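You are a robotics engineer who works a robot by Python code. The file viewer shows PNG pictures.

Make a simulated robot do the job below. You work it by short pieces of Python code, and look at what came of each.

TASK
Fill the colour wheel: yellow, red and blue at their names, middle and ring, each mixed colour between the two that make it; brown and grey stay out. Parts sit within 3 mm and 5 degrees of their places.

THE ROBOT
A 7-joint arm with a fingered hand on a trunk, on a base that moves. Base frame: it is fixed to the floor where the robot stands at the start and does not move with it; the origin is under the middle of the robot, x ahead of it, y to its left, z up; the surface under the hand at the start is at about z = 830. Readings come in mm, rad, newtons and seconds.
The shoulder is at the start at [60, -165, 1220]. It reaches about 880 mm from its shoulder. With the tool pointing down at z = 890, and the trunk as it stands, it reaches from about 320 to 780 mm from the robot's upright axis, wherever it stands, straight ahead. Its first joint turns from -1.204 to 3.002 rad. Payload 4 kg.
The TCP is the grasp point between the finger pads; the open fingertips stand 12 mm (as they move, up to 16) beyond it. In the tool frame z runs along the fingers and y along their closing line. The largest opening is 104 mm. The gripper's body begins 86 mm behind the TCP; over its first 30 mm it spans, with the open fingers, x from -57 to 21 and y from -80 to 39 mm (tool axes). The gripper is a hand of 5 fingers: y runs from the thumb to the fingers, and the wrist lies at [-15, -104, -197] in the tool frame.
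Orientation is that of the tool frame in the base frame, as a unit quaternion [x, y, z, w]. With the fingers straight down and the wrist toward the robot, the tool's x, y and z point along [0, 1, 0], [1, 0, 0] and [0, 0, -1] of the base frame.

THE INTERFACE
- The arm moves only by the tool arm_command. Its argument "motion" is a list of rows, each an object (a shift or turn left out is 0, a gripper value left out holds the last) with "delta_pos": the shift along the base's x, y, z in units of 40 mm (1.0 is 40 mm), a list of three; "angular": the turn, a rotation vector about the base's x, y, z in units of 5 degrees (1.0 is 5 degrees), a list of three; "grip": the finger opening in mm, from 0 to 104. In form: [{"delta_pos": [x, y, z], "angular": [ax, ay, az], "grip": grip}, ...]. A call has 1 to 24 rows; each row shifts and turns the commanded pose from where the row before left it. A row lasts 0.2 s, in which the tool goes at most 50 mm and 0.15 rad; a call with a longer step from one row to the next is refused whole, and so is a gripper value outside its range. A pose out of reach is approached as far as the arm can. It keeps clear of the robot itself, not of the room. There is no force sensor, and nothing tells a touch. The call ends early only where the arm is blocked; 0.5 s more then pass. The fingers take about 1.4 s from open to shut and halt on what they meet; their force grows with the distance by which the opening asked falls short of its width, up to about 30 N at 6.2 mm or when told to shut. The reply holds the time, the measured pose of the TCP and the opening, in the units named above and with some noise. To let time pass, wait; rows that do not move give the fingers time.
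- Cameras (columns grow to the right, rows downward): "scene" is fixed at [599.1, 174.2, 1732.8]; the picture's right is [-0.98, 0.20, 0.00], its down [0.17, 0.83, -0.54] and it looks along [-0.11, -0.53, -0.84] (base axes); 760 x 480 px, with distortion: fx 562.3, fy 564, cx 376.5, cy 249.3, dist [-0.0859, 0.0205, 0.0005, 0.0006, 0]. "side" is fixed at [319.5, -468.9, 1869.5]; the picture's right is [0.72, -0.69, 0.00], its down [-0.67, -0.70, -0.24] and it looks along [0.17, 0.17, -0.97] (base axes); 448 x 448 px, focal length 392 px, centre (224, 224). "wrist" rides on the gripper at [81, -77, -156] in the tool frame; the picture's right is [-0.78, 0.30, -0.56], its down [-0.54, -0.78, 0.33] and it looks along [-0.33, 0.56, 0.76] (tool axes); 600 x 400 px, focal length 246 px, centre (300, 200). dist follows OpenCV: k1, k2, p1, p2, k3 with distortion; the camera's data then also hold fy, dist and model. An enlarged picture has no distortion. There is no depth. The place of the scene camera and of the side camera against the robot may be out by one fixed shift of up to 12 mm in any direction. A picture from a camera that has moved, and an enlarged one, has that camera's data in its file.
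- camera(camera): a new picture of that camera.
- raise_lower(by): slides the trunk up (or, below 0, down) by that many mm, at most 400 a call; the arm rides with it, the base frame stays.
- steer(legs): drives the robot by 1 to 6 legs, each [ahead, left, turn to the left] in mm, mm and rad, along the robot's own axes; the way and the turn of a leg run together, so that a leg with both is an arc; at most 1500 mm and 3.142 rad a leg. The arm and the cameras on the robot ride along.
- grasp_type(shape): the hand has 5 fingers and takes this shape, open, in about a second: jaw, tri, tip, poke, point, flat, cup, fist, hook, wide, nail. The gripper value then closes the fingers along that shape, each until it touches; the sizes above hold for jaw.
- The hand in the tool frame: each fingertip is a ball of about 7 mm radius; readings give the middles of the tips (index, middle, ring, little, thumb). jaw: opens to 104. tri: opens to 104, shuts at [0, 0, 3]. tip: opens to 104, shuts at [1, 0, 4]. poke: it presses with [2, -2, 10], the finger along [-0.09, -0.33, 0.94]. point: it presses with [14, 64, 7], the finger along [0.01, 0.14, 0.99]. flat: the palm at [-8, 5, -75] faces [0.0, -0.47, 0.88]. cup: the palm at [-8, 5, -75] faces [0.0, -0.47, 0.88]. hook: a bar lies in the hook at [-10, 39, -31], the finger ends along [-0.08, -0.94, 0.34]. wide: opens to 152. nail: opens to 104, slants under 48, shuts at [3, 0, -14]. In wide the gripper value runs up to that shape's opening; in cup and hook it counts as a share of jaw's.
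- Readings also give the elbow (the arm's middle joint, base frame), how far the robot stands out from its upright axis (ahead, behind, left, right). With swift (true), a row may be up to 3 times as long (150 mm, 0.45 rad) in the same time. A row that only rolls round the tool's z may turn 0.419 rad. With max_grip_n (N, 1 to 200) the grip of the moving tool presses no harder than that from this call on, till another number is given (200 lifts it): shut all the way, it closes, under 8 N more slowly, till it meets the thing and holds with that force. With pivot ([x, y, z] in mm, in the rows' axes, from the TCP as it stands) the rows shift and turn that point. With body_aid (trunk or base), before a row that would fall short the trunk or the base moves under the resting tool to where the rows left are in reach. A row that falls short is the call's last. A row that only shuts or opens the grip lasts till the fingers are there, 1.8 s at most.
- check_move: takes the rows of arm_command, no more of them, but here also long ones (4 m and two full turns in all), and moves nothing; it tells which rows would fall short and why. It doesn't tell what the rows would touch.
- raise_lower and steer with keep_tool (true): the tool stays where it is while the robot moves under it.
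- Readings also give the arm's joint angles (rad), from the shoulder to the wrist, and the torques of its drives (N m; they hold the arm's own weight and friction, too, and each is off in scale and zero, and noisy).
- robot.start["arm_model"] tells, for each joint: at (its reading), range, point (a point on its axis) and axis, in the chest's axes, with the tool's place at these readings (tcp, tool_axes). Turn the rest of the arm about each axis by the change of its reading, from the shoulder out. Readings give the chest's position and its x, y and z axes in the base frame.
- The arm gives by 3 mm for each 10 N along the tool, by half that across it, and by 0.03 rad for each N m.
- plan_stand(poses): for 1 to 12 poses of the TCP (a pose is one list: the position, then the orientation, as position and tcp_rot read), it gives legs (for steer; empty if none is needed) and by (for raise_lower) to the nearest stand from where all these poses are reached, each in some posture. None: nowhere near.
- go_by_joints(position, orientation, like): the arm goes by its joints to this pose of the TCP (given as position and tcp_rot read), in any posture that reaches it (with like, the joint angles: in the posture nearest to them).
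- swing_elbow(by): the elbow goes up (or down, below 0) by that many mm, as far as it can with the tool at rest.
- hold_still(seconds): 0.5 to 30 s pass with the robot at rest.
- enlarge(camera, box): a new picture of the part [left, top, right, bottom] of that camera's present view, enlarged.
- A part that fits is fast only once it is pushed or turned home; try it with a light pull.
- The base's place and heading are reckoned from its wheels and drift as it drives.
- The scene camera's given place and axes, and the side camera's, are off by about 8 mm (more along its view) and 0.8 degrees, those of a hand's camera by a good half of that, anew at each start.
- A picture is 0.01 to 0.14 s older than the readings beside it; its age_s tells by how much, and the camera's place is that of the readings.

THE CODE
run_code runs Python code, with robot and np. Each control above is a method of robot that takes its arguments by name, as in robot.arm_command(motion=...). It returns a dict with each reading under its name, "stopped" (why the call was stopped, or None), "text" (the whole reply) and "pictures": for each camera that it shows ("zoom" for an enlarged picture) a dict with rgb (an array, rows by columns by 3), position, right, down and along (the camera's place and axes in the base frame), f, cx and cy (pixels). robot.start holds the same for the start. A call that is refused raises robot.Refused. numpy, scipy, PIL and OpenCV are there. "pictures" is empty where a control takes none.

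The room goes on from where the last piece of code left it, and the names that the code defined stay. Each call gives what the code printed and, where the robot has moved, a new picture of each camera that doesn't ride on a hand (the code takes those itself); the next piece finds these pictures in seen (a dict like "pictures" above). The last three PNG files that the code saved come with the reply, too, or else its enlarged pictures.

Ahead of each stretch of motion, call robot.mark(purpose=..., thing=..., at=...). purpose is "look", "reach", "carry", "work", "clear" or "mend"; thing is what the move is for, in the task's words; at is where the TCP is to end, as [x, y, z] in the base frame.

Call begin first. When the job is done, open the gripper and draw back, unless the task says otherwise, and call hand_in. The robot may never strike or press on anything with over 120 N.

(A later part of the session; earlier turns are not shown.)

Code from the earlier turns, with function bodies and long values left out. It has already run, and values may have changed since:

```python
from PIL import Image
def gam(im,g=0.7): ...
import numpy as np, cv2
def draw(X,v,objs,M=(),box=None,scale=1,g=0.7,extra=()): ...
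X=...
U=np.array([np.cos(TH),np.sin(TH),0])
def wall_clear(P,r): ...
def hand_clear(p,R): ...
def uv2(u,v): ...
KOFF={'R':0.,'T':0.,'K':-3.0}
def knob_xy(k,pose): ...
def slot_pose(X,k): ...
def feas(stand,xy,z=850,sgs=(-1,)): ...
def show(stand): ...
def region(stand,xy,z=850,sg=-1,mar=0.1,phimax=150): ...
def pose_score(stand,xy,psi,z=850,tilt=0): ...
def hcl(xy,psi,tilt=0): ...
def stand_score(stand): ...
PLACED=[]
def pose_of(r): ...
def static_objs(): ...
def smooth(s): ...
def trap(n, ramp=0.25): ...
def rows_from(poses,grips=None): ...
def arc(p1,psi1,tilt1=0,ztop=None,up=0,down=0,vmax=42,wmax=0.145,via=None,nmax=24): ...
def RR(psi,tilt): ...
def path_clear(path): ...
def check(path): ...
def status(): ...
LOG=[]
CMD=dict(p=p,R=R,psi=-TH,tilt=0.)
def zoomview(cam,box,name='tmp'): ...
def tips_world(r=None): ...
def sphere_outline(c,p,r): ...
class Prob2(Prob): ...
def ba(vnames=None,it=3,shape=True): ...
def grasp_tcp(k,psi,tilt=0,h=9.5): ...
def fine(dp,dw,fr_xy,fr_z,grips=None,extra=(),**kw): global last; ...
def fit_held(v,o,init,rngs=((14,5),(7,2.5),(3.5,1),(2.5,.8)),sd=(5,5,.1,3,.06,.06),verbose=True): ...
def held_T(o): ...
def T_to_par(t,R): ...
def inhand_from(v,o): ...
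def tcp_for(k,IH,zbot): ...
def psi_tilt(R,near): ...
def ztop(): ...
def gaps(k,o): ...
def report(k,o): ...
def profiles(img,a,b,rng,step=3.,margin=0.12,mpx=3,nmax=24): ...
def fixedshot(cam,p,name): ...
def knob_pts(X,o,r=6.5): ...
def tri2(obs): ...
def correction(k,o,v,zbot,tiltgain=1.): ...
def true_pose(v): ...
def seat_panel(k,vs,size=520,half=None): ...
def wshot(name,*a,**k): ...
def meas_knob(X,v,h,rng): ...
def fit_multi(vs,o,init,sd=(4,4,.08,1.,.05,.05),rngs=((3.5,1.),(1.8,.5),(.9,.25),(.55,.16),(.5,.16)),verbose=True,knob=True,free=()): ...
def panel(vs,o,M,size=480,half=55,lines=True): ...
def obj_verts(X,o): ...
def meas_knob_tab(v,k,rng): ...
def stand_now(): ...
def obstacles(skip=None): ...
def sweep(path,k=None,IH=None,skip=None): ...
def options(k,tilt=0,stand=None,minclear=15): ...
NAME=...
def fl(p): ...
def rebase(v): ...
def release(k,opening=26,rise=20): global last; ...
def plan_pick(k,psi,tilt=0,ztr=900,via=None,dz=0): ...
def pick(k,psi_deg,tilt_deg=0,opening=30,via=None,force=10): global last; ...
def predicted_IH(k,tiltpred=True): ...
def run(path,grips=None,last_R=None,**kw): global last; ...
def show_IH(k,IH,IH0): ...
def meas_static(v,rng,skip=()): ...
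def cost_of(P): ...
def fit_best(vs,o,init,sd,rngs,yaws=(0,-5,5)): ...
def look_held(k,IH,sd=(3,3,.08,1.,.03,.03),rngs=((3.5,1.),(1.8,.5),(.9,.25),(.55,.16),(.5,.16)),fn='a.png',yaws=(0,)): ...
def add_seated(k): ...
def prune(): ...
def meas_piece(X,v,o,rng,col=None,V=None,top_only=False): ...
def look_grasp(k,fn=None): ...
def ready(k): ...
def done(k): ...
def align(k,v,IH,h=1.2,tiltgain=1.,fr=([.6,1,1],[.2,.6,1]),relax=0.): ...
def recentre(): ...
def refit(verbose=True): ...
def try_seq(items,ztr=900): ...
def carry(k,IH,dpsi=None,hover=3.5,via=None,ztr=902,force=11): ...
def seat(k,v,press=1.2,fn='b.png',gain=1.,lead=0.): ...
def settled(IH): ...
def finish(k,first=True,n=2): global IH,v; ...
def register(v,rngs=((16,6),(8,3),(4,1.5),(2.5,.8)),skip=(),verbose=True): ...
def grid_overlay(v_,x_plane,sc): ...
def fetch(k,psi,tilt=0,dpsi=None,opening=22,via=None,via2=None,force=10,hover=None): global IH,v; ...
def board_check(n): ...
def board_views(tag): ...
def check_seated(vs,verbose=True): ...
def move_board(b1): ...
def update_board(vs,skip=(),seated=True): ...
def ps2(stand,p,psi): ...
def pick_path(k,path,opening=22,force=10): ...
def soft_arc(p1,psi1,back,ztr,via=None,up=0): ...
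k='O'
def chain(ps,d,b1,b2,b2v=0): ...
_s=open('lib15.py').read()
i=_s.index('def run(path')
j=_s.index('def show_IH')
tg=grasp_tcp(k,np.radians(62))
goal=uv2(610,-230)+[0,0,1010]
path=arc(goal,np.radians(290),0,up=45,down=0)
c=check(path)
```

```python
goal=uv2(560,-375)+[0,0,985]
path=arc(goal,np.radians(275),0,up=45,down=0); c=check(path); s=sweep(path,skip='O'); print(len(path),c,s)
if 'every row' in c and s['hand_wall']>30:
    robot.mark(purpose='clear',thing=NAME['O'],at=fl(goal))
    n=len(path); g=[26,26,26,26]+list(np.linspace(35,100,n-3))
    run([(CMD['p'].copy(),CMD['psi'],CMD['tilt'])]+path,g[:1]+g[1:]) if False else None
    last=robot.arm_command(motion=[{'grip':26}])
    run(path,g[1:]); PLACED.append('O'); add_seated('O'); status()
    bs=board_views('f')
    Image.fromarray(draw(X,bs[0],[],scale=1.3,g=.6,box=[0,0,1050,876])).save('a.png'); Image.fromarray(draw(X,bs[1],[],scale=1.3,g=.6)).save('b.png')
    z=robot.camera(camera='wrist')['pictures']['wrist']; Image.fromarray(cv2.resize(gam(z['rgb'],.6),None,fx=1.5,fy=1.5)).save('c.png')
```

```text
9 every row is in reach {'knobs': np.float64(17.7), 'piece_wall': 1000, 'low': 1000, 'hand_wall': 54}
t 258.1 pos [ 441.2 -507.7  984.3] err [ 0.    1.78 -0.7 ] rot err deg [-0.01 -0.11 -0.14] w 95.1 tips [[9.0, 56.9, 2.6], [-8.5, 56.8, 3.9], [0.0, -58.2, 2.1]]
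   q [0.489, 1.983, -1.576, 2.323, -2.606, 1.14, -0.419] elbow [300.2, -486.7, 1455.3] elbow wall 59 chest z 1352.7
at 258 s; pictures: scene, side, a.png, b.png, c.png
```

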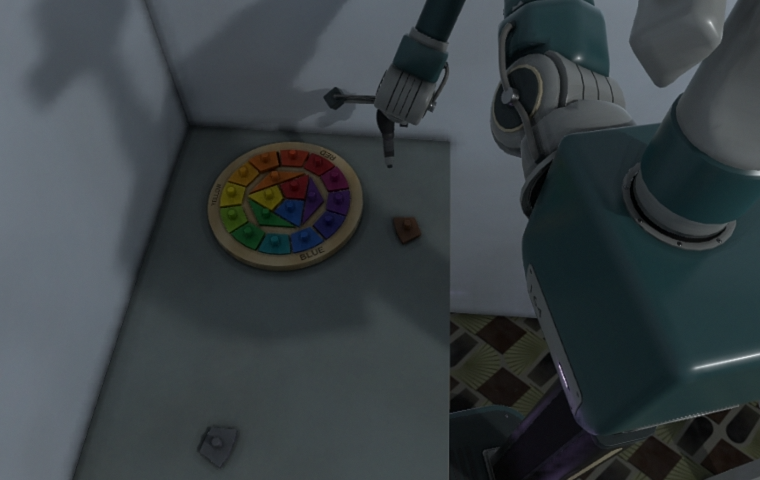

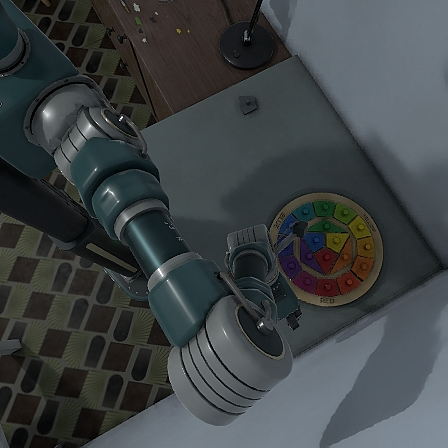

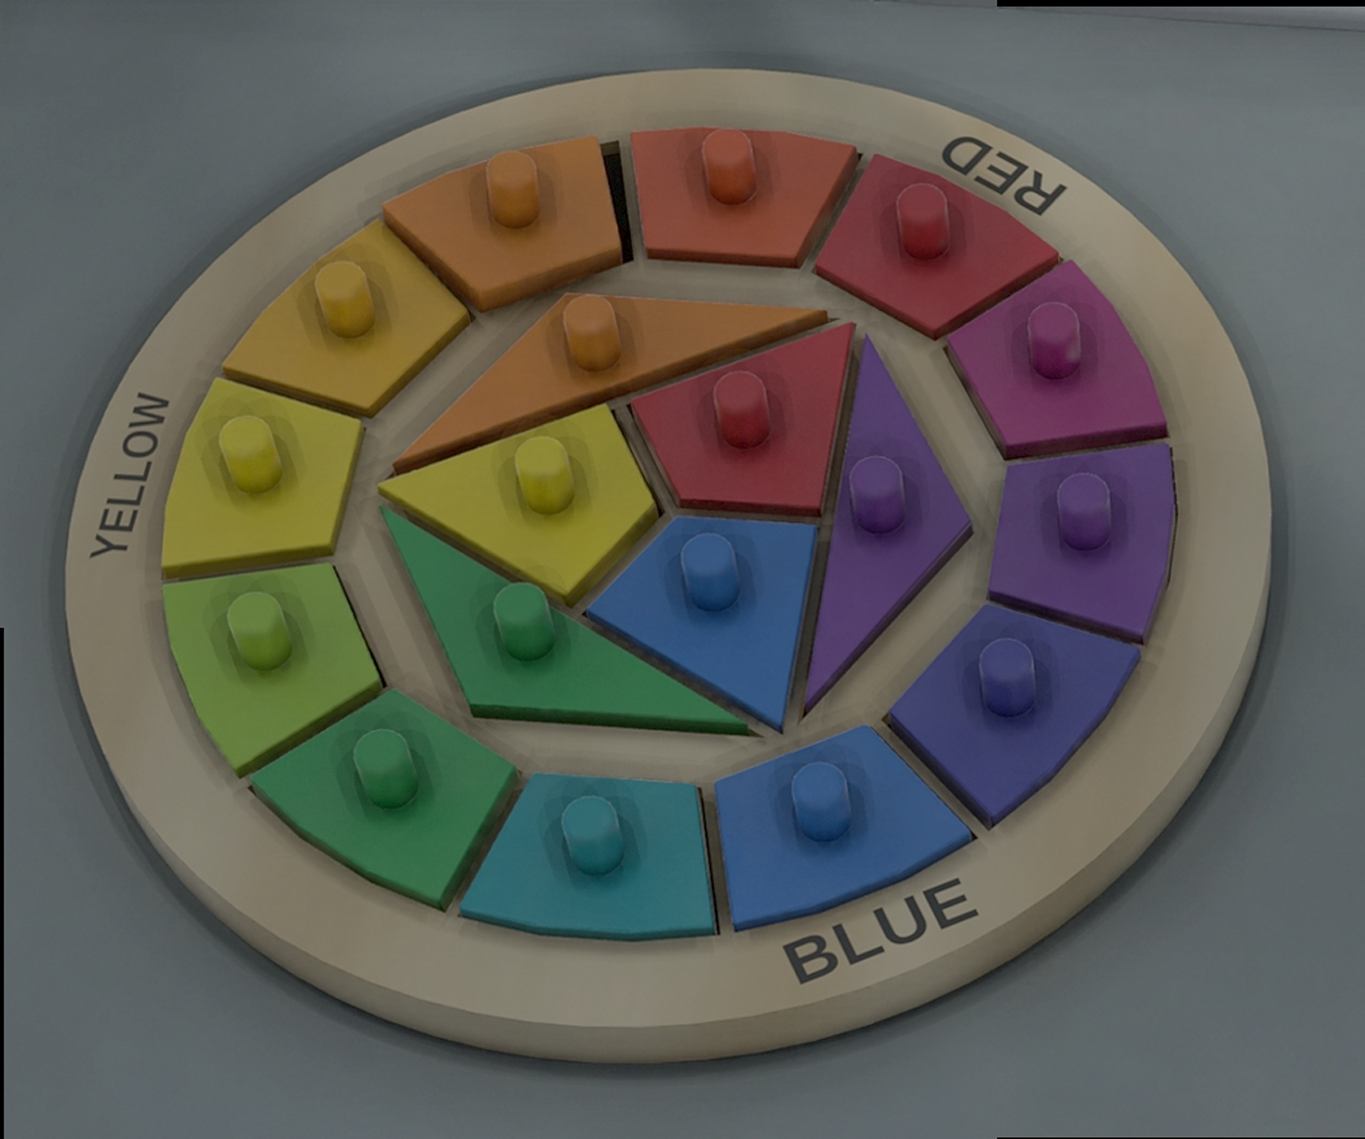

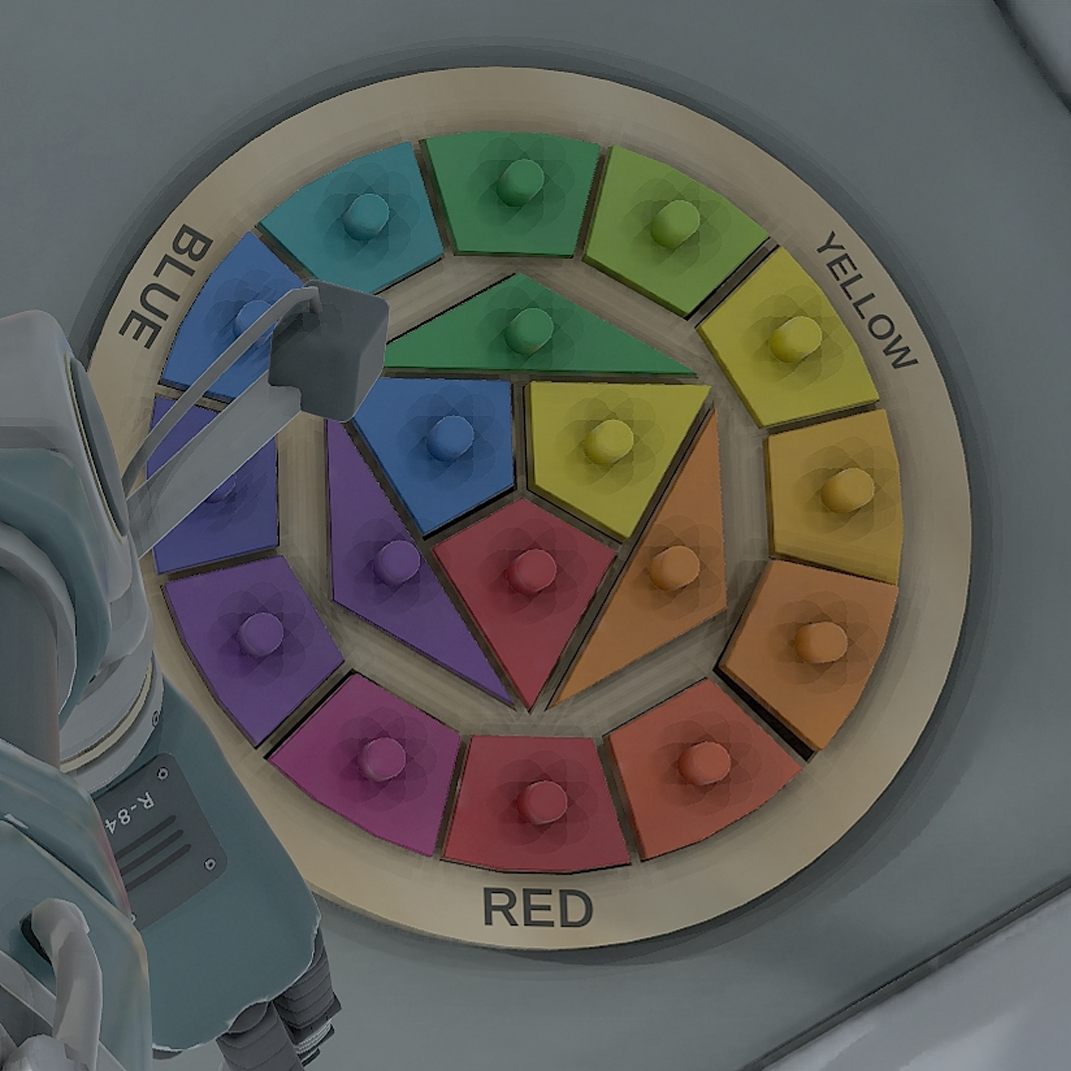

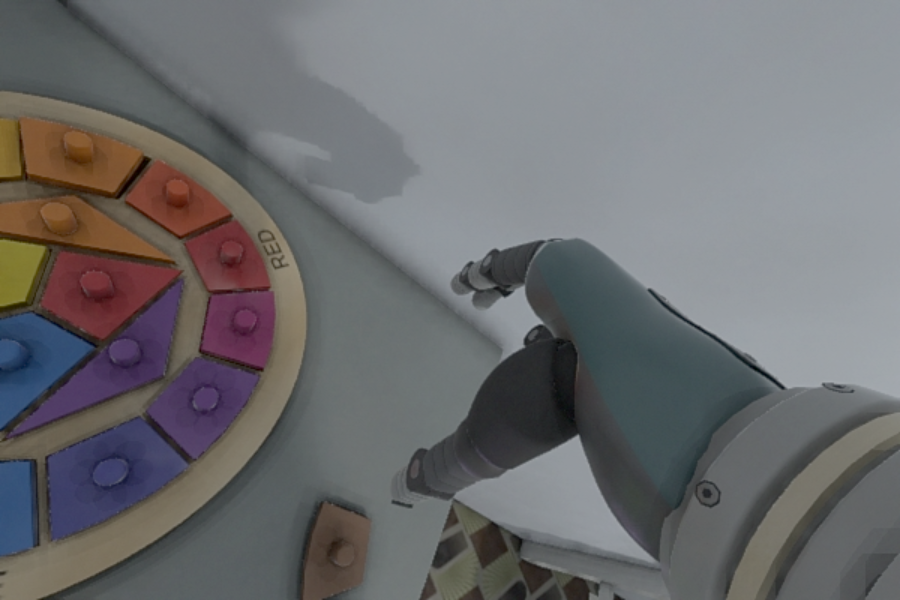

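```python
import inspect
import dis,io
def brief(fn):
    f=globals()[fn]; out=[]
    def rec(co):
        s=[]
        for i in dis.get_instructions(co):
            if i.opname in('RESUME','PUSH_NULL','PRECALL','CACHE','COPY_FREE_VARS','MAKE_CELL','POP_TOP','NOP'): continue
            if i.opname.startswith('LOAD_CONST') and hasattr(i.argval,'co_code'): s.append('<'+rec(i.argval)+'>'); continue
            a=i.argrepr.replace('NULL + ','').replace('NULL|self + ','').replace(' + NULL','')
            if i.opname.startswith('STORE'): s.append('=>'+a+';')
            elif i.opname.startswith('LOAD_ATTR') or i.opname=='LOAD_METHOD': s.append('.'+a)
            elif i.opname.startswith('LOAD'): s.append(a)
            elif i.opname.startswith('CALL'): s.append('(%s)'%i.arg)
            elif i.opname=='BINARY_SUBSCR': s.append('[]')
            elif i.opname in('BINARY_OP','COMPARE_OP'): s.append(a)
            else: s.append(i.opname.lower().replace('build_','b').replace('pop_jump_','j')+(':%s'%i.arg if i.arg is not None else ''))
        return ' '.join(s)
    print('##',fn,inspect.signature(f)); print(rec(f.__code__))
for fn in ['slot_pose','knob_xy','fit_best','fit_multi','look_held','align','finish','release','held_T','inhand_from','check_seated','board_views','true_pose','fine','run','correction','add_seated']:
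    brief(fn)
```

```text
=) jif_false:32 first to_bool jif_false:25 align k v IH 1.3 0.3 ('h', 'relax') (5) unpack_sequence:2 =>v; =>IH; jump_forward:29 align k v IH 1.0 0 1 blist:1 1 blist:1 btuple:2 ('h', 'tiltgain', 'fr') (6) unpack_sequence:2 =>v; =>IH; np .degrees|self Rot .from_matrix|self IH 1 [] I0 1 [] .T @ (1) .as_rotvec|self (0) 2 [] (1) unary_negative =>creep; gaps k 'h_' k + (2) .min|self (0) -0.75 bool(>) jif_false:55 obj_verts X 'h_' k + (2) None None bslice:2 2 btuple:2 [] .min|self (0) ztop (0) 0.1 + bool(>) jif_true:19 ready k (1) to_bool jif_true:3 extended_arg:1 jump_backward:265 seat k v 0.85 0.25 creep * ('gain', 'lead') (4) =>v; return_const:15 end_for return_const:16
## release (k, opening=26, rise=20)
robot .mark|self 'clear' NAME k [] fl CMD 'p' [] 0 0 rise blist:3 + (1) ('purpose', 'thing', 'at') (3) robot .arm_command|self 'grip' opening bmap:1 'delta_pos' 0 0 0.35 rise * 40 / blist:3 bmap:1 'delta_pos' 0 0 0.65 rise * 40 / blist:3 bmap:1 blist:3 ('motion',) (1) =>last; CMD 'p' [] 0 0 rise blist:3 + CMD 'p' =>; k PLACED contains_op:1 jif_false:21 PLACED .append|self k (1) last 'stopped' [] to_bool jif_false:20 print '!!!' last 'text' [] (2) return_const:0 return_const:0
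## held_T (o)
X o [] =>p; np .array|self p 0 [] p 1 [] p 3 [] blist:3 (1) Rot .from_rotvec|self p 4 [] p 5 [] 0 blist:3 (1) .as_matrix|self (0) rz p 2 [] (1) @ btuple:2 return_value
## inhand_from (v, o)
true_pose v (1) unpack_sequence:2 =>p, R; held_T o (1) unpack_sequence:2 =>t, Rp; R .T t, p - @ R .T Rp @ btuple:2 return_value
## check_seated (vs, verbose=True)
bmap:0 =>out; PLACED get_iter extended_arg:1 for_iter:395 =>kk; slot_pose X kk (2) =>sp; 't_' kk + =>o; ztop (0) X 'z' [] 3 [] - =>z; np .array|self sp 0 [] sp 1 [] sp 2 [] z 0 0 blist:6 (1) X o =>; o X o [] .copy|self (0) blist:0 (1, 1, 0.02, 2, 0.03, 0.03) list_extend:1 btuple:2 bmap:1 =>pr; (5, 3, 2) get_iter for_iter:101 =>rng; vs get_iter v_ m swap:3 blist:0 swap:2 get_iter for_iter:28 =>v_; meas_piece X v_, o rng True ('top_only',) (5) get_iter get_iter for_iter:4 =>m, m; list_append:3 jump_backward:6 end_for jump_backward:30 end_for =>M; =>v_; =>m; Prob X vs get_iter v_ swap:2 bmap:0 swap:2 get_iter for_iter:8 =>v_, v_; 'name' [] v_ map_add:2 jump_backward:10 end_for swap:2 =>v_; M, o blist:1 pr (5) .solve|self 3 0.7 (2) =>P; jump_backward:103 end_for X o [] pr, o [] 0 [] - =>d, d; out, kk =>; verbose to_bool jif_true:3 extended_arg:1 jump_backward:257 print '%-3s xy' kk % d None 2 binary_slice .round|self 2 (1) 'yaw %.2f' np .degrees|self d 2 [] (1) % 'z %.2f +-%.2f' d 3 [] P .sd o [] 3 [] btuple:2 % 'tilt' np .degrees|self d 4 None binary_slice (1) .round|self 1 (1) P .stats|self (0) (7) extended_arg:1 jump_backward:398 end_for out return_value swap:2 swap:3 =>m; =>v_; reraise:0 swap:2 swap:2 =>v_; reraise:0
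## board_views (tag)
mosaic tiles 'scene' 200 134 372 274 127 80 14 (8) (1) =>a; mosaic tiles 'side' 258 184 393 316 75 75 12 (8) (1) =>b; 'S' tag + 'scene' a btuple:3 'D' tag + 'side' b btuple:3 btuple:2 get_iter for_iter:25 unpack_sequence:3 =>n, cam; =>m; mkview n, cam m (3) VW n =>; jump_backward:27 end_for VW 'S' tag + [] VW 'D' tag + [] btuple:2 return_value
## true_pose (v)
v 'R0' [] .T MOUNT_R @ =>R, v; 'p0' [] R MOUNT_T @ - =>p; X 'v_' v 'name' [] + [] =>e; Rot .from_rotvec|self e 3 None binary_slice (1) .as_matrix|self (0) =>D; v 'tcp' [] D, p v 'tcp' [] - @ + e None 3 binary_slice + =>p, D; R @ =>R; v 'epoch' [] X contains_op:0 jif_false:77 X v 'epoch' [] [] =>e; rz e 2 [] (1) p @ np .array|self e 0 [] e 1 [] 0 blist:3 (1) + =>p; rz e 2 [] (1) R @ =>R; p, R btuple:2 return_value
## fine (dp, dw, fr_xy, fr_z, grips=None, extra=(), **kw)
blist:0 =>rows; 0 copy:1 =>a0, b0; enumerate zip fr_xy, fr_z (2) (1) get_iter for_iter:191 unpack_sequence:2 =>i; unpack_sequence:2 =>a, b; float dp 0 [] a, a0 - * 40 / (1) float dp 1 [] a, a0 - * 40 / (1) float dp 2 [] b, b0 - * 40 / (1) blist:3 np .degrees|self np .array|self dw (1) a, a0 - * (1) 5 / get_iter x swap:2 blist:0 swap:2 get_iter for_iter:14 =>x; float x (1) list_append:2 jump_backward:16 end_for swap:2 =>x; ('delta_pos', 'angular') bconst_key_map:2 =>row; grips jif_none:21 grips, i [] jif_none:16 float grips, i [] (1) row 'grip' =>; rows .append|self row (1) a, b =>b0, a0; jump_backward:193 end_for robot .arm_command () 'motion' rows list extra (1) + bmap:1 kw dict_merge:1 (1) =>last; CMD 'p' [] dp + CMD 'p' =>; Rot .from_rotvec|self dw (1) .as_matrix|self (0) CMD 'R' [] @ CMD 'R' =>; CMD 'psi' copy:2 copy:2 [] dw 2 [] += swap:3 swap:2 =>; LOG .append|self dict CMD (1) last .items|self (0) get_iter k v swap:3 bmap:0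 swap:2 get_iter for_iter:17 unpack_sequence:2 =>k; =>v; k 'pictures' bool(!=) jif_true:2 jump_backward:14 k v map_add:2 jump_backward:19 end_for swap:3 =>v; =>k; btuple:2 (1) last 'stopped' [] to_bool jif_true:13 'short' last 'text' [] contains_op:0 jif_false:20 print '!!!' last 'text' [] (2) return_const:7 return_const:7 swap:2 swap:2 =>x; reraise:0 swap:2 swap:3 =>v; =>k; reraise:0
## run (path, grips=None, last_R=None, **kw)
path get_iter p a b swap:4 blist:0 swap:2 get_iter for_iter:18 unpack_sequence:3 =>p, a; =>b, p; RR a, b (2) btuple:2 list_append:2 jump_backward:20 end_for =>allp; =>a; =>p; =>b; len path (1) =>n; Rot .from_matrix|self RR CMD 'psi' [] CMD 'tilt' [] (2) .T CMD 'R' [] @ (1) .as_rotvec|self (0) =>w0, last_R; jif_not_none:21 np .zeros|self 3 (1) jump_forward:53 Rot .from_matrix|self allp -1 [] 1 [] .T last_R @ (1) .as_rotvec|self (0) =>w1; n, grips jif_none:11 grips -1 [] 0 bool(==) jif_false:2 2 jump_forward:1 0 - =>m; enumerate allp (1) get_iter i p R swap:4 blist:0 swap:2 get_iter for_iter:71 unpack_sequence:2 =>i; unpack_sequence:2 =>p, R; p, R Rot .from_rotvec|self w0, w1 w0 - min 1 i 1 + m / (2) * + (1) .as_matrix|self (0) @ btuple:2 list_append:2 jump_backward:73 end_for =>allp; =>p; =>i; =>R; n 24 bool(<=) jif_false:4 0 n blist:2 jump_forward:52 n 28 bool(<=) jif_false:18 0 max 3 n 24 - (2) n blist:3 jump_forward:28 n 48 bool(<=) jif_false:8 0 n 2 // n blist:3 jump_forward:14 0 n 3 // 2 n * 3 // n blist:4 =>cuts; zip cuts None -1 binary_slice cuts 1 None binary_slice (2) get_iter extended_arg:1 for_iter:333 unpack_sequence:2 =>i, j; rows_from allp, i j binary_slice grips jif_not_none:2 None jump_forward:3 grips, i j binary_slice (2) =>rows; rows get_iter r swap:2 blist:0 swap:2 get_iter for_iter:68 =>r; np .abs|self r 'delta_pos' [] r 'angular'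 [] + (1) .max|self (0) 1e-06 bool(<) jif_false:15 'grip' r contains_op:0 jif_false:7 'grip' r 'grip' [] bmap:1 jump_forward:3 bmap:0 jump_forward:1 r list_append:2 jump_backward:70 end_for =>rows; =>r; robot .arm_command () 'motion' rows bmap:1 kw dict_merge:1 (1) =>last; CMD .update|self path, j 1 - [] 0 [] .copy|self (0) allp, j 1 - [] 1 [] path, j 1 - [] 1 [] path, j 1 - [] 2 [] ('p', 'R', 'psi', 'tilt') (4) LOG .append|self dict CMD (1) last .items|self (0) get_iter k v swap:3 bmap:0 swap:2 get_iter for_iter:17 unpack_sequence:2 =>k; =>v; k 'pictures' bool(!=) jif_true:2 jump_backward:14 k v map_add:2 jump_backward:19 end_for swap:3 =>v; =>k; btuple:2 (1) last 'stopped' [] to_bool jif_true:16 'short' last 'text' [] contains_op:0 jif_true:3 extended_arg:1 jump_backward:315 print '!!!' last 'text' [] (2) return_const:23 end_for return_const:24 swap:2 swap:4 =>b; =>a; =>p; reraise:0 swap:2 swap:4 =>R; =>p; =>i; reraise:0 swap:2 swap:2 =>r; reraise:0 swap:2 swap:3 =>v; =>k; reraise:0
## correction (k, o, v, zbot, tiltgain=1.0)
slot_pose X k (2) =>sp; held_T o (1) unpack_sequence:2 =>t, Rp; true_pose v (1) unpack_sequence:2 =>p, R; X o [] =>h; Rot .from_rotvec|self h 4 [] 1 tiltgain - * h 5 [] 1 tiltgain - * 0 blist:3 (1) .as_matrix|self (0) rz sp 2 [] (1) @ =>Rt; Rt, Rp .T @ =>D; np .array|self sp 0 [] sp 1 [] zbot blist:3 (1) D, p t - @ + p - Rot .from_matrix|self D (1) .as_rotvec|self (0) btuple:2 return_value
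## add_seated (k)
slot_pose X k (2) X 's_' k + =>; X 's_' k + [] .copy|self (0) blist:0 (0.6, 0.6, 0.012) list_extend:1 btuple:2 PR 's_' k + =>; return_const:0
at 258 s; pictures: none, as the robot has not moved
```

```python
for fn in ['slot_pose','knob_xy','fit_best','fit_multi','look_held','align']:
    brief(fn)
```

```text
## slot_pose (X, k)
SLOT k [] unpack_sequence:2 =>kind, a; X 'board' [] =>b, b; 2 [] np .radians|self a (1) + =>th; poly kind, X 'pk' kind + [] (2) =>Pk; local_verts X, kind (2) =>L, L; None len L (1) 2 // bslice:2 None 2 bslice:2 btuple:2 [] =>L; np .roll|self Pk -1 0 (3) Pk - =>e; np .linalg .norm|self e 1 ('axis',) (2) =>ln; np .c_ e None None bslice:2 1 btuple:2 [] e None None bslice:2 0 btuple:2 [] unary_negative btuple:2 [] ln None None bslice:2 None btuple:2 [] / =>n; Pk np .roll|self Pk -1 0 (3) + 2 / L np .roll|self L -1 0 (3) + 2 / - n * .sum|self 1 (1) =>gap; np .linalg .lstsq|self np .c_ n None None bslice:2 0 btuple:2 [] np .ones|self len n (1) (1) btuple:2 [] np .sqrt|self ln (1) None None bslice:2 None btuple:2 [] * gap np .sqrt|self ln (1) * None ('rcond',) (3) 0 [] =>s; np .array|self b 0 [] s 0 [] np .cos|self th (1) * + b 1 [] s 0 [] np .sin|self th (1) * + wrap th (1) blist:3 (1) return_value
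## knob_xy (k, pose)
np .array|self pose None 2 binary_slice (1) KOFF SLOT k [] 0 [] [] np .array|self np .cos|self pose 2 [] (1) np .sin|self pose 2 [] (1) blist:2 (1) * + return_value
## fit_best (vs, o, init, sd, rngs, yaws=(0, -5, 5))
None =>best; yaws get_iter for_iter:128 =>dy; np .array|self init float (2) =>i2, i2; 2 copy:2 copy:2 [] np .radians|self dy (1) += swap:3 swap:2 =>; fit_multi vs o i2, sd rngs False ('sd', 'rngs', 'verbose') (6) unpack_sequence:2 =>M, P; cost_of P (1) =>c; best jif_none:13 c, best 0 [] 2 + bool(>) jif_true:2 jump_backward:102 c X o [] .copy|self (0) M, P btuple:4 =>best; jump_backward:130 end_for best 1 [] X o =>; best 2 None binary_slice unpack_sequence:2 =>M, P; print 'held' P .stats|self (0) 'edges' M get_iter m swap:2 blist:0 swap:2 get_iter for_iter:72 =>m, m; 1 [] o bool(==) jif_true:2 jump_backward:13 m 0 [] 0 [] str int m 2 [] (1) (1) + ':' + str len m 4 [] (1) (1) + list_append:2 jump_backward:74 end_for swap:2 =>m; 'knob' sum o btuple:1 <return_generator .0 get_iter for_iter:12 =>m, m; 1 [] o != yield_value:0 jump_backward:14 end_for return_const:1 (3) reraise:1> make_function set_function_attribute:8 M get_iter (0) (1) 'sd' P .sd o [] blist:0 (0, 1, 3) list_extend:1 [] .round|self 2 (1) np .degrees|self P .sd o [] blist:0 (2, 4, 5) list_extend:1 [] (1) .round|self 2 (1) (9) M, P btuple:2 return_value swap:2 swap:2 =>m; reraise:0
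## fit_multi (vs, o, init, sd=(4, 4, 0.08, 1.0, 0.05, 0.05), rngs=((3.5, 1.0), (1.8, 0.5), (0.9, 0.25), (0.55, 0.16), (0.5, 0.16)), verbose=True, knob=True, free=())
np .array|self init float (2) X o =>; o X o [] .copy|self (0) list sd (1) btuple:2 bmap:1 =>pr; rngs get_iter extended_arg:1 for_iter:331 unpack_sequence:2 =>rmm, kmm; blist:0 =>M; vs get_iter for_iter:164 =>v; vcam X v (2) =>c, c; 'f' [] obj_verts X o (2) .mean|self 0 (1) c 'pos' [] - c 'R' [] 2 [] @ / =>ppm; M meas_piece X v o max 1.8 rmm, ppm * (2) (4) += =>M; knob to_bool jif_true:2 jump_backward:112 v 'cam' [] 'wrist' bool(==) jif_true:2 jump_backward:123 rmm 2 bool(<) jif_true:2 jump_backward:131 M meas_knob X v o max 2.5 rmm, ppm * (2) (4) += =>M; jump_backward:166 end_for Prob X vs get_iter v swap:2 bmap:0 swap:2 get_iter for_iter:8 =>v, v; 'name' [] v map_add:2 jump_backward:10 end_for swap:2 =>v; M o blist:1 list free (1) + pr (5) =>P; P .G get_iter for_iter:54 =>g; g 1 [] 0 [] 'k' bool(==) jif_true:2 jump_backward:17 P .G g [] 3 [] 0.4 * P .G g [] 3 =>; jump_backward:56 end_for P .solve|self 4 max 0.6 kmm 4 * (2) (2) extended_arg:1 jump_backward:334 end_for verbose to_bool jif_false:222 print 'held' P .stats|self (0) 'edges' M get_iter m swap:2 blist:0 swap:2 get_iter for_iter:73 =>m; m 1 [] o bool(==) jif_true:2 jump_backward:14 m 0 [] 0 [] str int m 2 [] (1) (1) + ':' + str len m 4 [] (1) (1) + list_append:2 jump_backward:75 end_for swap:2 =>m; 'knob' sum o btuple:1 <return_generator .0 get_iter for_iter:12 =>m, m; 1 [] o != yield_value:0 jump_backward:14 end_for return_const:1 (3) reraise:1> make_function set_function_attribute:8 M get_iter (0) (1) 'sd' P .sd o [] blist:0 (0, 1, 3) list_extend:1 [] .round|self 2 (1) np .degrees|self P .sd o [] blist:0 (2, 4, 5) list_extend:1 [] (1) .round|self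 2 (1) (9) M P btuple:2 return_value swap:2 swap:2 =>v; reraise:0 swap:2 swap:2 =>m; reraise:0
## look_held (k, IH, sd=(3, 3, 0.08, 1.0, 0.03, 0.03), rngs=((3.5, 1.0), (1.8, 0.5), (0.9, 0.25), (0.55, 0.16), (0.5, 0.16)), fn='a.png', yaws=(0,))
NV 0 copy:2 copy:2 [] 1 += swap:3 swap:2 =>; str NV 0 [] (1) =>n; 'h_' k + =>o; wshot 'w' n + (130, 100, 410, 380) 150 (3) =>v; register v ((10, 4), (6, 2), (3, 1), (2.5, 0.8)) k blist:1 ('rngs', 'skip') (3) true_pose v (1) unpack_sequence:2 =>p, R; T_to_par p, R IH 0 [] @ + R, IH 1 [] @ (2) =>init; fixedshot 'scene' init blist:0 (0, 1, 3) list_extend:1 [] 's' n + (3) =>vs; fixedshot 'side' init blist:0 (0, 1, 3) list_extend:1 [] 'd' n + (3) =>vd; fit_best v, vs vd blist:3 o, init sd, rngs yaws (6) unpack_sequence:2 =>M, P; X o [] init - =>d; wrap d 2 [] (1) d 2 =>; print 'change in hand' d blist:0 (0, 1, 3) list_extend:1 [] .round|self 2 (1) np .degrees|self d blist:0 (2, 4, 5) list_extend:1 [] (1) .round|self 2 (1) (3) report k, o (2) fn to_bool jif_false:68 Image .fromarray|self panel v, vs vd blist:3 o, M 520 SLOT k [] 0 [] 'R' bool(==) jif_false:2 48 jump_forward:1 66 (5) (1) .save|self fn (1) OFFS .append|self p CMD 'p' [] - (1) v inhand_from v, o (2) btuple:2 return_value
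## align (k, v, IH, h=1.2, tiltgain=1.0, fr=([0.6, 1, 1], [0.2, 0.6, 1]), relax=0.0)
correction k 'h_' k + v ztop (0) h + tiltgain (5) unpack_sequence:2 =>dp, dw; dp, relax np .clip|self true_pose v (1) 0 [] CMD 'p' [] - -1.2 1.2 (3) * + =>dp; print 'correct' dp .round|self 2 (1) np .degrees|self dw (1) .round|self 2 (1) (3) fine dp, dw blist:2 fr list_extend:1 (6) (0) look_held k, IH (2, 2, 0.03, 0.6, 0.015, 0.015) ((2.5, 0.8), (1.2, 0.35), (0.6, 0.18), (0.5, 0.16)) ('sd', 'rngs') (4) unpack_sequence:2 =>v, IH; print '   true-cmd' OFFS -1 [] .round|self 2 (1) (2) v, IH btuple:2 return_value
at 258 s; pictures: none, as the robot has not moved
```

```python
for fn in ['finish','grasp_tcp','look_grasp','ready','arc','sweep','seat_panel','fixedshot']:
    brief(fn)
print([k for k in X.keys() if 'O' in k]); print(X['z'])
```

```text
## finish (k, first=True, n=2)
range n (1) get_iter extended_arg:1 for_iter:283 =>i; IH =>I0; i 0 bool(==) jif_false:32 first to_bool jif_false:25 align k v IH 1.3 0.3 ('h', 'relax') (5) unpack_sequence:2 =>v; =>IH; jump_forward:29 align k v IH 1.0 0 1 blist:1 1 blist:1 btuple:2 ('h', 'tiltgain', 'fr') (6) unpack_sequence:2 =>v; =>IH; np .degrees|self Rot .from_matrix|self IH 1 [] I0 1 [] .T @ (1) .as_rotvec|self (0) 2 [] (1) unary_negative =>creep; gaps k 'h_' k + (2) .min|self (0) -0.75 bool(>) jif_false:55 obj_verts X 'h_' k + (2) None None bslice:2 2 btuple:2 [] .min|self (0) ztop (0) 0.1 + bool(>) jif_true:19 ready k (1) to_bool jif_true:3 extended_arg:1 jump_backward:265 seat k v 0.85 0.25 creep * ('gain', 'lead') (4) =>v; return_const:15 end_for return_const:16
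## grasp_tcp (k, psi, tilt=0, h=9.5)
knob_xy k X 'p_' k + [] (2) =>a; np .array|self a 0 [] a 1 [] X 'z' [] 0 [] X 'z' [] 1 [] + h + blist:3 (1) RR psi, tilt (2) GRIP_PT @ - return_value
## look_grasp (k, fn=None)
False GREY 0 =>; _lg k, fn (2) True GREY 0 =>; return_value push_exc_info True GREY 0 =>; reraise:0 copy:3 pop_except reraise:1
## ready (k)
gaps k 'h_' k + (2) .min|self (0) -0.15 > return_value
## arc (p1, psi1, tilt1=0, ztop=None, up=0, down=0, vmax=42, wmax=0.145, via=None, nmax=24)
CMD 'p' [] =>p0; CMD 'psi' [] =>psi0; CMD 'tilt' [] =>t0; np .array|self p1 float (2) =>p1; p0 0 0 up blist:3 + =>a, p1; 0 0 down blist:3 + =>b; np .linspace|self 0 1 400 (3) =>s; np .linalg .norm|self p1, p0 - None 2 binary_slice (1) =>dxy; max np .linalg .norm|self b, a - (1) vmax / abs psi1, psi0 - (1) wmax / abs tilt1, t0 - (1) wmax / 1e-06 (4) =>Lm; up 22.0 / =>Lu; down 20.0 / =>Ld; 0.25 =>ovl; Lm Lu Ld + 1 ovl - * + =>T; s T * =>t; np .clip|self t max Lu 1e-09 (2) / 0 1 (3) =>fu; np .clip|self t Lu 1 ovl - * - Lm / 0 1 (3) =>fm; np .clip|self t T Ld - - max Ld 1e-09 (2) / 0 1 (3) =>fd; p0 np .outer|self fu 0 0 up blist:3 (2) + np .outer|self fm b, a - (2) + np .outer|self fd 0 0 down blist:3 (2) - =>P; via jif_none:61 P np .outer|self np .sin|self np .pi fm * (1) via (2) + =>P; psi0 fm psi1, psi0 - * + =>ps; t0 fm tilt1, t0 - * + =>tl; range max 2 int T (1) (2) 80 (2) get_iter extended_arg:1 for_iter:364 =>n; trap n min 0.3 2.0 n / (2) (2) =>e; np .stack|self range 3 (1) get_iter i swap:2 blist:0 swap:2 get_iter for_iter:33 =>i; np .interp|self e s P None None bslice:2 i btuple:2 [] (3) list_append:2 jump_backward:35 end_for swap:2 =>i; 1 (2) =>Q; np .interp|self e s ps (3) =>A; np .interp|self e s tl (3) =>B; np .linalg .norm|self np .diff|self np .vstack|self p0 Q blist:2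 (1) 0 ('axis',) (2) 1 ('axis',) (2) .max|self (0) vmax 6 + bool(<=) jif_true:2 jump_backward:243 np .hypot|self np .diff|self np .r_ psi0 A btuple:2 [] (1) np .diff|self np .r_ t0 B btuple:2 [] (1) (2) .max|self (0) wmax 0.003 + bool(<=) jif_true:3 extended_arg:1 jump_backward:365 jump_forward:2 end_for range n (1) get_iter i swap:2 blist:0 swap:2 get_iter for_iter:17 =>i; Q i [] A i [] B i [] btuple:3 list_append:2 jump_backward:19 end_for swap:2 =>i; return_value swap:2 swap:2 =>i; reraise:0 swap:2 swap:2 =>i; reraise:0
## sweep (path, k=None, IH=None, skip=None)
CMD 'p' [] CMD 'psi' [] CMD 'tilt' [] btuple:3 blist:1 list path (1) + =>pts; obstacles skip copy:1 to_bool jif_true:2 k (1) =>O; 1000.0 =>worst; 1000.0 =>wall; 1000.0 =>low; zip pts None -1 binary_slice pts 1 None binary_slice (2) get_iter extended_arg:2 for_iter:737 unpack_sequence:2 =>a, b; np .linspace|self 0 1 6 (3) get_iter extended_arg:2 for_iter:703 =>s; a 0 [] s, b 0 [] a 0 [] - * + =>p; RR a 1 [] s, b 1 [] a 1 [] - * + a 2 [] s, b 2 [] a 2 [] - * + (2) =>R; k to_bool jif_false:2 12 jump_forward:1 23 =>y, p; np .array|self 9 y 4 blist:3 -9 y 4 blist:3 0 y unary_negative 4.0 blist:3 blist:3 (1) R .T @ + =>T; O get_iter for_iter:148 unpack_sequence:2 =>xy; =>z; min worst np .hypot|self np .maximum|self np .linalg .norm|self T None None bslice:2 None 2 bslice:2 btuple:2 [] xy - 1 ('axis',) (2) 6.5 - 0 (2) np .maximum|self T None None bslice:2 2 btuple:2 [] z - 0 (2) (2) 8 - .min|self (0) (2) =>worst; jump_backward:150 end_for k to_bool jif_true:3 extended_arg:1 jump_backward:293 local_verts X SLOT k [] 0 [] (2) =>L; L len L (1) 2 // None binary_slice =>L; p, IH 0 [] L IH 1 [] .T @ + R .T @ + =>B; B None None bslice:2 2 btuple:2 [] .min|self (0) =>zb; min wall wall_clear B 0 (2) .min|self (0) (2) =>wall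; O get_iter for_iter:152 unpack_sequence:2 =>xy; =>z; cv2 .pointPolygonTest|self B None None bslice:2 None 2 bslice:2 btuple:2 [] .astype|self np .float32 (1) float xy 0 [] (1) float xy 1 [] (1) btuple:2 True (3) unary_negative 6.5 - =>d; min worst np .hypot|self max d 0 (2) max zb z - 0 (2) (2) (2) =>worst; jump_backward:154 end_for min np .linalg .norm|self p, pts 0 [] 0 [] - None 2 binary_slice (1) np .linalg .norm|self p, pts -1 [] 0 [] - None 2 binary_slice (1) (2) 8 bool(>) jif_true:3 extended_arg:2 jump_backward:691 min low zb (2) =>low; extended_arg:2 jump_backward:706 end_for extended_arg:2 jump_backward:740 end_for dict round worst 1 (2) round wall (1) round low (1) round path_clear path (1) (1) ('knobs', 'piece_wall', 'low', 'hand_wall') (4) return_value
## seat_panel (k, vs, size=520, half=None)
slot_pose X k (2) =>sp; ztop (0) X 'z' [] 3 [] - =>z; np .array|self sp 0 [] sp 1 [] sp 2 [] z 0 0 blist:6 (1) X 't_' k + =>; obj_verts X 't_' k + (2) =>V; len V (1) 2 // =>n; blist:0 =>ims; half copy:1 to_bool jif_true:20 SLOT k [] 0 [] 'R' bool(==) jif_false:2 45 jump_forward:1 66 =>half; vs get_iter extended_arg:2 for_iter:535 =>v; vcam X v (2) =>c, V; .mean|self 0 (1) =>cen; proj c, cen (2) =>u; int half, c 'f' [] * cen, c 'pos' [] - c 'R' [] 2 [] @ / (1) =>r; max 0 int u 0 [] r - (1) (2) max 0 int u 1 [] r - (1) (2) u 0 [] r + u 1 [] r + blist:4 =>box, size; 2 r * / =>sc; draw X v blist:0 box, sc 0.55 ('box', 'scale', 'g') (6) =>im; zip V None n binary_slice np .roll|self V None n binary_slice -1 0 (3) (2) get_iter for_iter:195 unpack_sequence:2 =>a; =>b; np .linspace|self 0 1 max 3 int np .linalg .norm|self a b - (1) 4 / (1) (2) False ('endpoint',) (4) get_iter for_iter:109 =>s; proj c a s b a - * + (2) box None 2 binary_slice - sc * 0.5 - =>q; cv2 .circle|self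 im int q 0 [] 16 * (1) int q 1 [] 16 * (1) btuple:2 16 (255, 255, 255) -1 cv2 .LINE_AA 4 (7) jump_backward:111 end_for jump_backward:197 end_for np .zeros|self size, size 3 btuple:3 np .uint8 (2) =>out; min size im .shape 0 [] (2) min size im .shape 1 [] (2) =>w; =>h; im None h bslice:2 None w bslice:2 btuple:2 [] out None h bslice:2 None w bslice:2 btuple:2 =>; ims .append|self out (1) extended_arg:2 jump_backward:538 end_for np .hstack|self ims (1) return_value
## fixedshot (cam, p, name)
proj vcam X mkview 'x' cam BASEC cam [] (3) (2) np .array|self p float (2) (2) =>u; cam 'scene' bool(==) jif_false:47 u 376.5 249.3 blist:2 - 562.3 / =>x, x; x @ =>r2, x; 1 0.0859 r2 * - 0.0205 r2 * r2 * + * 562.3 * 376.5 249.3 blist:2 + =>u; (127, 80, 760, 480) unpack_sequence:4 =>w, h; =>W, H; jump_forward:5 (75, 75, 448, 448) unpack_sequence:4 =>w, h; =>W, H; np .clip|self u 0 [] w 2 / - 0 W, w - (3) =>x0; np .clip|self u 1 [] h 2 / - 0 H, h - (3) =>y0; zoomview cam, x0 y0, x0 w + y0, h + blist:4 name (3) =>v, v; VW name =>; v return_value
['p_YO', 'p_O', 'p_RO', 'p_Ot', 'h_RO', 't_RO', 's_RO', 'h_Ot', 't_Ot', 's_Ot', 'h_YO', 't_YO', 's_YO', 'h_O', 't_O', 's_O']
[829.514   7.964  18.351   4.713]
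at 258 s; pictures: none, as the robot has not moved
```

```python
sp=slot_pose(X,'O'); c=[sp[0],sp[1],ztop()]
print(sp, ztop())
vs_=fixedshot('scene',c,'sm1'); vd_=fixedshot('side',c,'dm1')
best=None
for dx in (-3,0,3):
  for dy in (-3,0,3):
    init=[sp[0]+dx,sp[1]+dy,sp[2],ztop()-1,0,0]
    M,P=fit_multi([vs_,vd_],'h_O',init,sd=(4,4,.08,3,.1,.1),verbose=False)
    cst=cost_of(P); d=X['h_O']-np.array([sp[0],sp[1],sp[2],ztop(),0,0])
    print(dx,dy,round(cst,1),d[[0,1,3]].round(2),np.degrees(d[[2,4,5]]).round(1),P.stats())
    if best is None or cst>best[0]: best=(cst,X['h_O'].copy(),M)
X['h_O']=best[1]
Image.fromarray(panel([vs_,vd_],'h_O',best[2],700,48)).save('a.png')
Image.fromarray(seat_panel('O',[vs_,vd_],700)).save('b.png')
```

```text
[ 670.499 -613.249   -1.312] 847.8643484731549
-3 -3 193.2 [ 3.29  1.22 -1.53] [ 3.5  3.8 -3.5] {'sm1': (109, 0.34), 'dm1': (112, 0.16)}
-3 0 192.4 [ 3.29  1.23 -1.53] [ 3.5  3.9 -3.5] {'sm1': (108, 0.32), 'dm1': (112, 0.17)}
-3 3 193.3 [ 3.29  1.23 -1.53] [ 3.5  3.9 -3.5] {'sm1': (109, 0.35), 'dm1': (112, 0.17)}
0 -3 192.4 [ 3.29  1.23 -1.53] [ 3.5  3.9 -3.5] {'sm1': (108, 0.33), 'dm1': (112, 0.17)}
0 0 193.2 [ 3.29  1.23 -1.53] [ 3.5  3.8 -3.5] {'sm1': (109, 0.35), 'dm1': (112, 0.17)}
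0 3 193.2 [ 3.29  1.23 -1.53] [ 3.5  3.8 -3.5] {'sm1': (109, 0.35), 'dm1': (112, 0.17)}
3 -3 189.1 [ 3.3   1.24 -1.5 ] [ 3.5  3.9 -3.6] {'sm1': (108, 0.34), 'dm1': (112, 0.17)}
3 0 193.1 [ 3.29  1.23 -1.54] [ 3.5  3.8 -3.5] {'sm1': (109, 0.33), 'dm1': (112, 0.17)}
3 3 192.5 [ 3.29  1.23 -1.53] [ 3.5  3.9 -3.5] {'sm1': (108, 0.32), 'dm1': (112, 0.17)}
at 258 s; pictures: a.png, b.png
```

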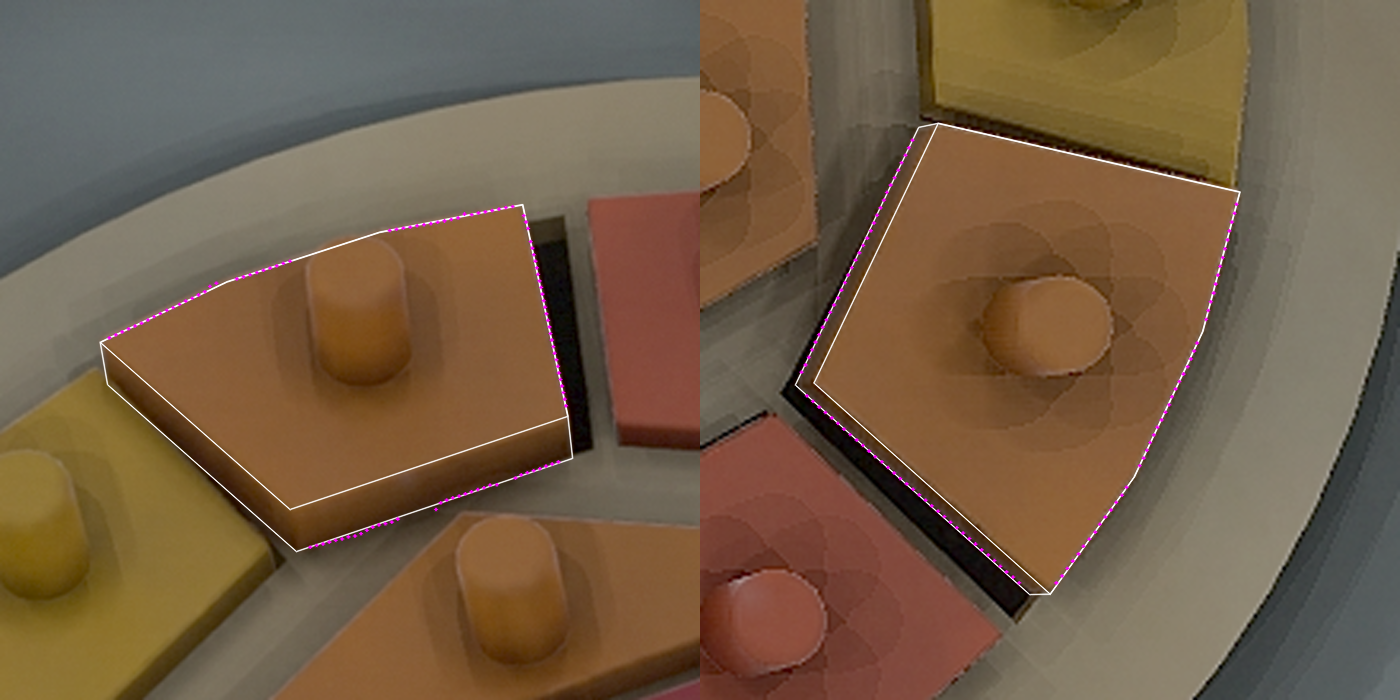

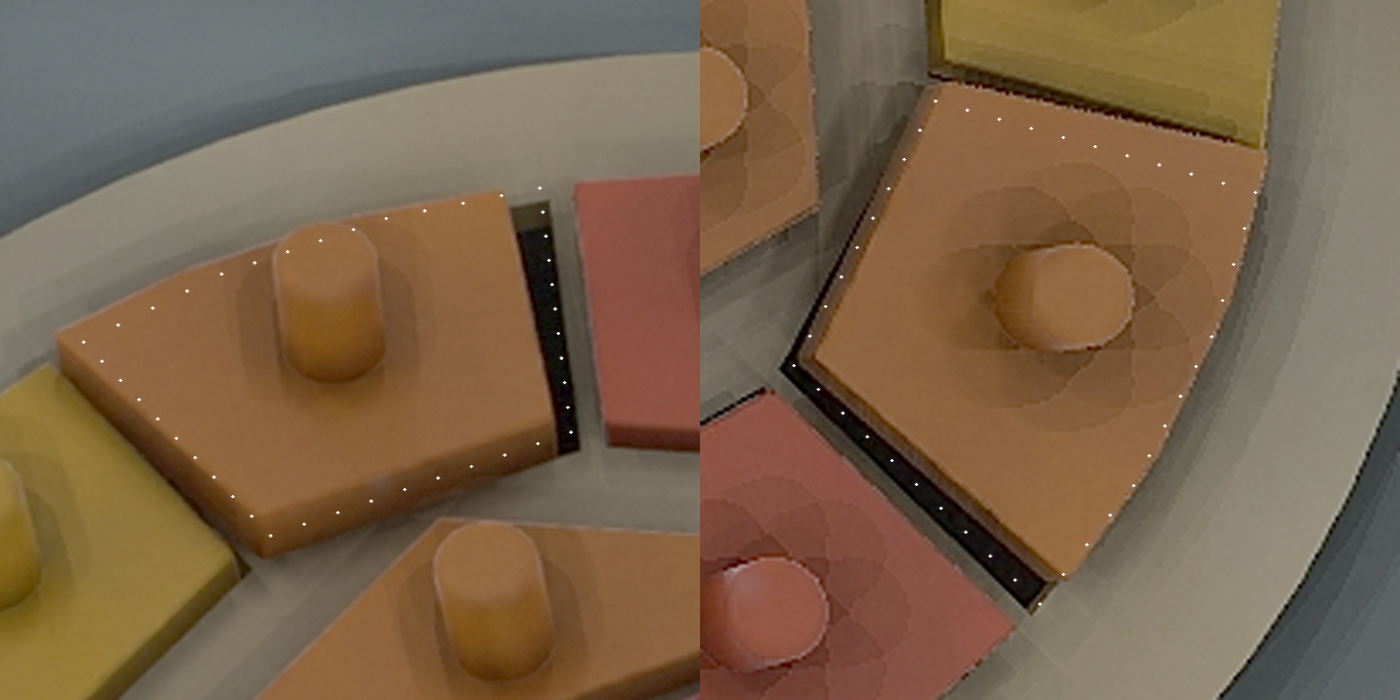

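```python
print(len(LOG))
for c_,l_ in LOG[-8:]:
    print(np.round(c_['p'],1),round(np.degrees(c_['psi']),1),'|',{k:(np.round(v,2).tolist() if isinstance(v,(list,np.ndarray,float)) else v) for k,v in l_.items() if k in('time','position','opening','fingertips','tips','gripper','stopped')})
print(last.keys())
print(last['text'])
print(gaps('O','h_O')); V=obj_verts(X,'h_O'); print((V[:,2]-ztop()).round(2))
brief('obstacles'); brief('report'); print(KOFF)
```

```text
84
[ 720.3 -435.7  870.8] 202.5 | {'stopped': None, 'time': 236.1, 'position': [720.6, -434.8, 871.5], 'fingertips': [[8.6, 8.7, 4.1], [-8.8, 9.0, 3.8], [-25.9, -5.0, -66.2], [-37.4, -5.1, -70.8], [-2.1, -9.7, 2.8]]}
[ 720.1 -435.8  863.7] 202.6 | {'stopped': None, 'time': 236.9, 'position': [720.6, -436.1, 865.4], 'fingertips': [[8.6, 8.7, 4.1], [-8.8, 9.0, 3.8], [-25.9, -5.0, -66.2], [-37.4, -5.1, -70.8], [-2.0, -9.0, 3.4]]}
[ 859.5 -351.4  850.8] 62.0 | {'stopped': None, 'time': 245.1, 'position': [859.4, -351.8, 851.9], 'fingertips': [[9.2, 7.6, 3.0], [-9.7, 8.8, 4.4], [-24.8, -6.7, -60.1], [-35.6, -7.0, -65.9], [0.0, -11.7, 2.1]]}
[ 849.8 -355.6  901.9] 65.9 | {'stopped': None, 'time': 246.2, 'position': [849.7, -356.0, 902.3], 'fingertips': [[9.2, 7.6, 3.0], [-9.7, 8.8, 4.4], [-24.8, -4.9, -64.5], [-37.1, -4.8, -69.4], [0.0, -11.7, 2.1]]}
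[ 670.9 -612.2  874.5] 243.6 | {'stopped': None, 'time': 251.3, 'position': [670.6, -611.6, 873.8], 'fingertips': [[9.1, 7.4, 4.0], [-9.7, 8.8, 4.4], [-24.8, -4.9, -64.5], [-37.1, -4.8, -69.4], [0.0, -11.7, 2.1]]}
[ 671.1 -612.1  871.7] 240.2 | {'stopped': None, 'time': 252.4, 'position': [670.1, -610.7, 872.2], 'fingertips': [[9.1, 7.4, 4.0], [-9.7, 8.8, 4.4], [-24.8, -4.9, -64.5], [-37.1, -4.8, -69.4], [0.0, -11.7, 2.1]]}
[ 671.5 -612.4  864.6] 240.2 | {'stopped': None, 'time': 253.4, 'position': [672.0, -612.7, 864.5], 'fingertips': [[9.1, 7.4, 4.0], [-9.7, 8.8, 4.4], [-24.8, -4.9, -64.5], [-37.1, -4.8, -69.4], [0.0, -11.7, 2.1]]}
[ 441.2 -509.5  985. ] 275.0 | {'stopped': None, 'time': 258.1, 'position': [441.2, -507.7, 984.3], 'fingertips': [[9.0, 56.9, 2.6], [-8.5, 56.8, 3.9], [-24.5, -7.6, -54.6], [-35.1, -7.5, -61.7], [0.0, -58.2, 2.1]]}
dict_keys(['stopped', 'text', 'time', 'position', 'tcp_rot', 'gripper_width', 'shape', 'fingertips', 'joint angles', 'joint torques', 'elbow', "joints allow a turn about the tool's z of", 'trunk travel left (down, up)', 'robot x, y, heading', 'stands out', 'chest position', 'chest axes', 'pictures'])
time: 258.1
position: [441.2, -507.7, 984.3]
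tcp_rot: [0.996, -0.091, 0.001, 0.0]
gripper_width: 95.1
shape: tri
fingertips: [[9.0, 56.9, 2.6], [-8.5, 56.8, 3.9], [-24.5, -7.6, -54.6], [-35.1, -7.5, -61.7], [0.0, -58.2, 2.1]]
joint angles: [0.489, 1.983, -1.576, 2.323, -2.606, 1.14, -0.419]
joint torques: [0.58, 17.52, 2.66, 0.32, -0.34, 0.65, 0.02]
elbow: [300.2, -486.7, 1455.3]
joints allow a turn about the tool's z of: [6.283, -0.175]
trunk travel left (down, up): [-845.0, 65.0]
robot x, y, heading: [294.5, -1.0, 0.001]
stands out: [240.0, 240.0, 240.0, 581.0]
chest position: [297.6, -8.1, 1352.7]
chest axes: [[1.0, -0.0021, -0.0001], [0.0021, 1.0, 0.004], [0.0001, -0.004, 1.0]]
[ 3.015  0.104  0.452  0.926 -4.128 -0.776]
[ 5.84  3.18  4.59  6.36  8.07  9.01 -2.09 -4.75 -3.34 -1.57  0.14  1.08]
## obstacles (skip=None)
ONTABLE get_iter k swap:2 blist:0 swap:2 get_iter for_iter:47 =>k, k; skip bool(!=) jif_true:2 jump_backward:10 knob_xy k X 'p_' k + [] (2) X 'z' [] 0 [] 25 + btuple:2 list_append:2 jump_backward:49 end_for swap:2 =>k; PLACED get_iter k swap:2 blist:0 swap:2 get_iter for_iter:62 =>k, k; skip bool(!=) jif_true:2 jump_backward:10 knob_xy k slot_pose X k (2) (2) ztop (0) X 'z' [] 3 [] - 25 + btuple:2 list_append:2 jump_backward:64 end_for swap:2 =>k; + =>O; O np .array|self 420.0 -408.0 blist:2 (1) X 'z' [] 0 [] 25 + btuple:2 np .array|self 795.0 -62.0 blist:2 (1) X 'z' [] 0 [] 25 + btuple:2 blist:2 + return_value swap:2 swap:2 =>k; reraise:0 swap:2 swap:2 =>k; reraise:0
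## report (k, o)
slot_pose X k (2) =>sp; X o [] =>h; obj_verts X o (2) =>V, V; len V (1) 2 // None bslice:2 2 btuple:2 [] ztop (0) - =>B; print 'off xy' h None 2 binary_slice sp None 2 binary_slice - .round|self 2 (1) 'yaw' np .degrees|self wrap h 2 [] sp 2 [] - (1) (1) .round|self 2 (1) 'tilt' np .degrees|self h 4 None binary_slice (1) .round|self 2 (1) 'under side over rim' B .min|self (0) .round|self 2 (1) B .max|self (0) .round|self 2 (1) 'gaps' gaps k, o (2) .round|self 2 (1) (11) return_const:0
{'R': 0.0, 'T': 0.0, 'K': -3.0}
at 258 s; pictures: none, as the robot has not moved
```

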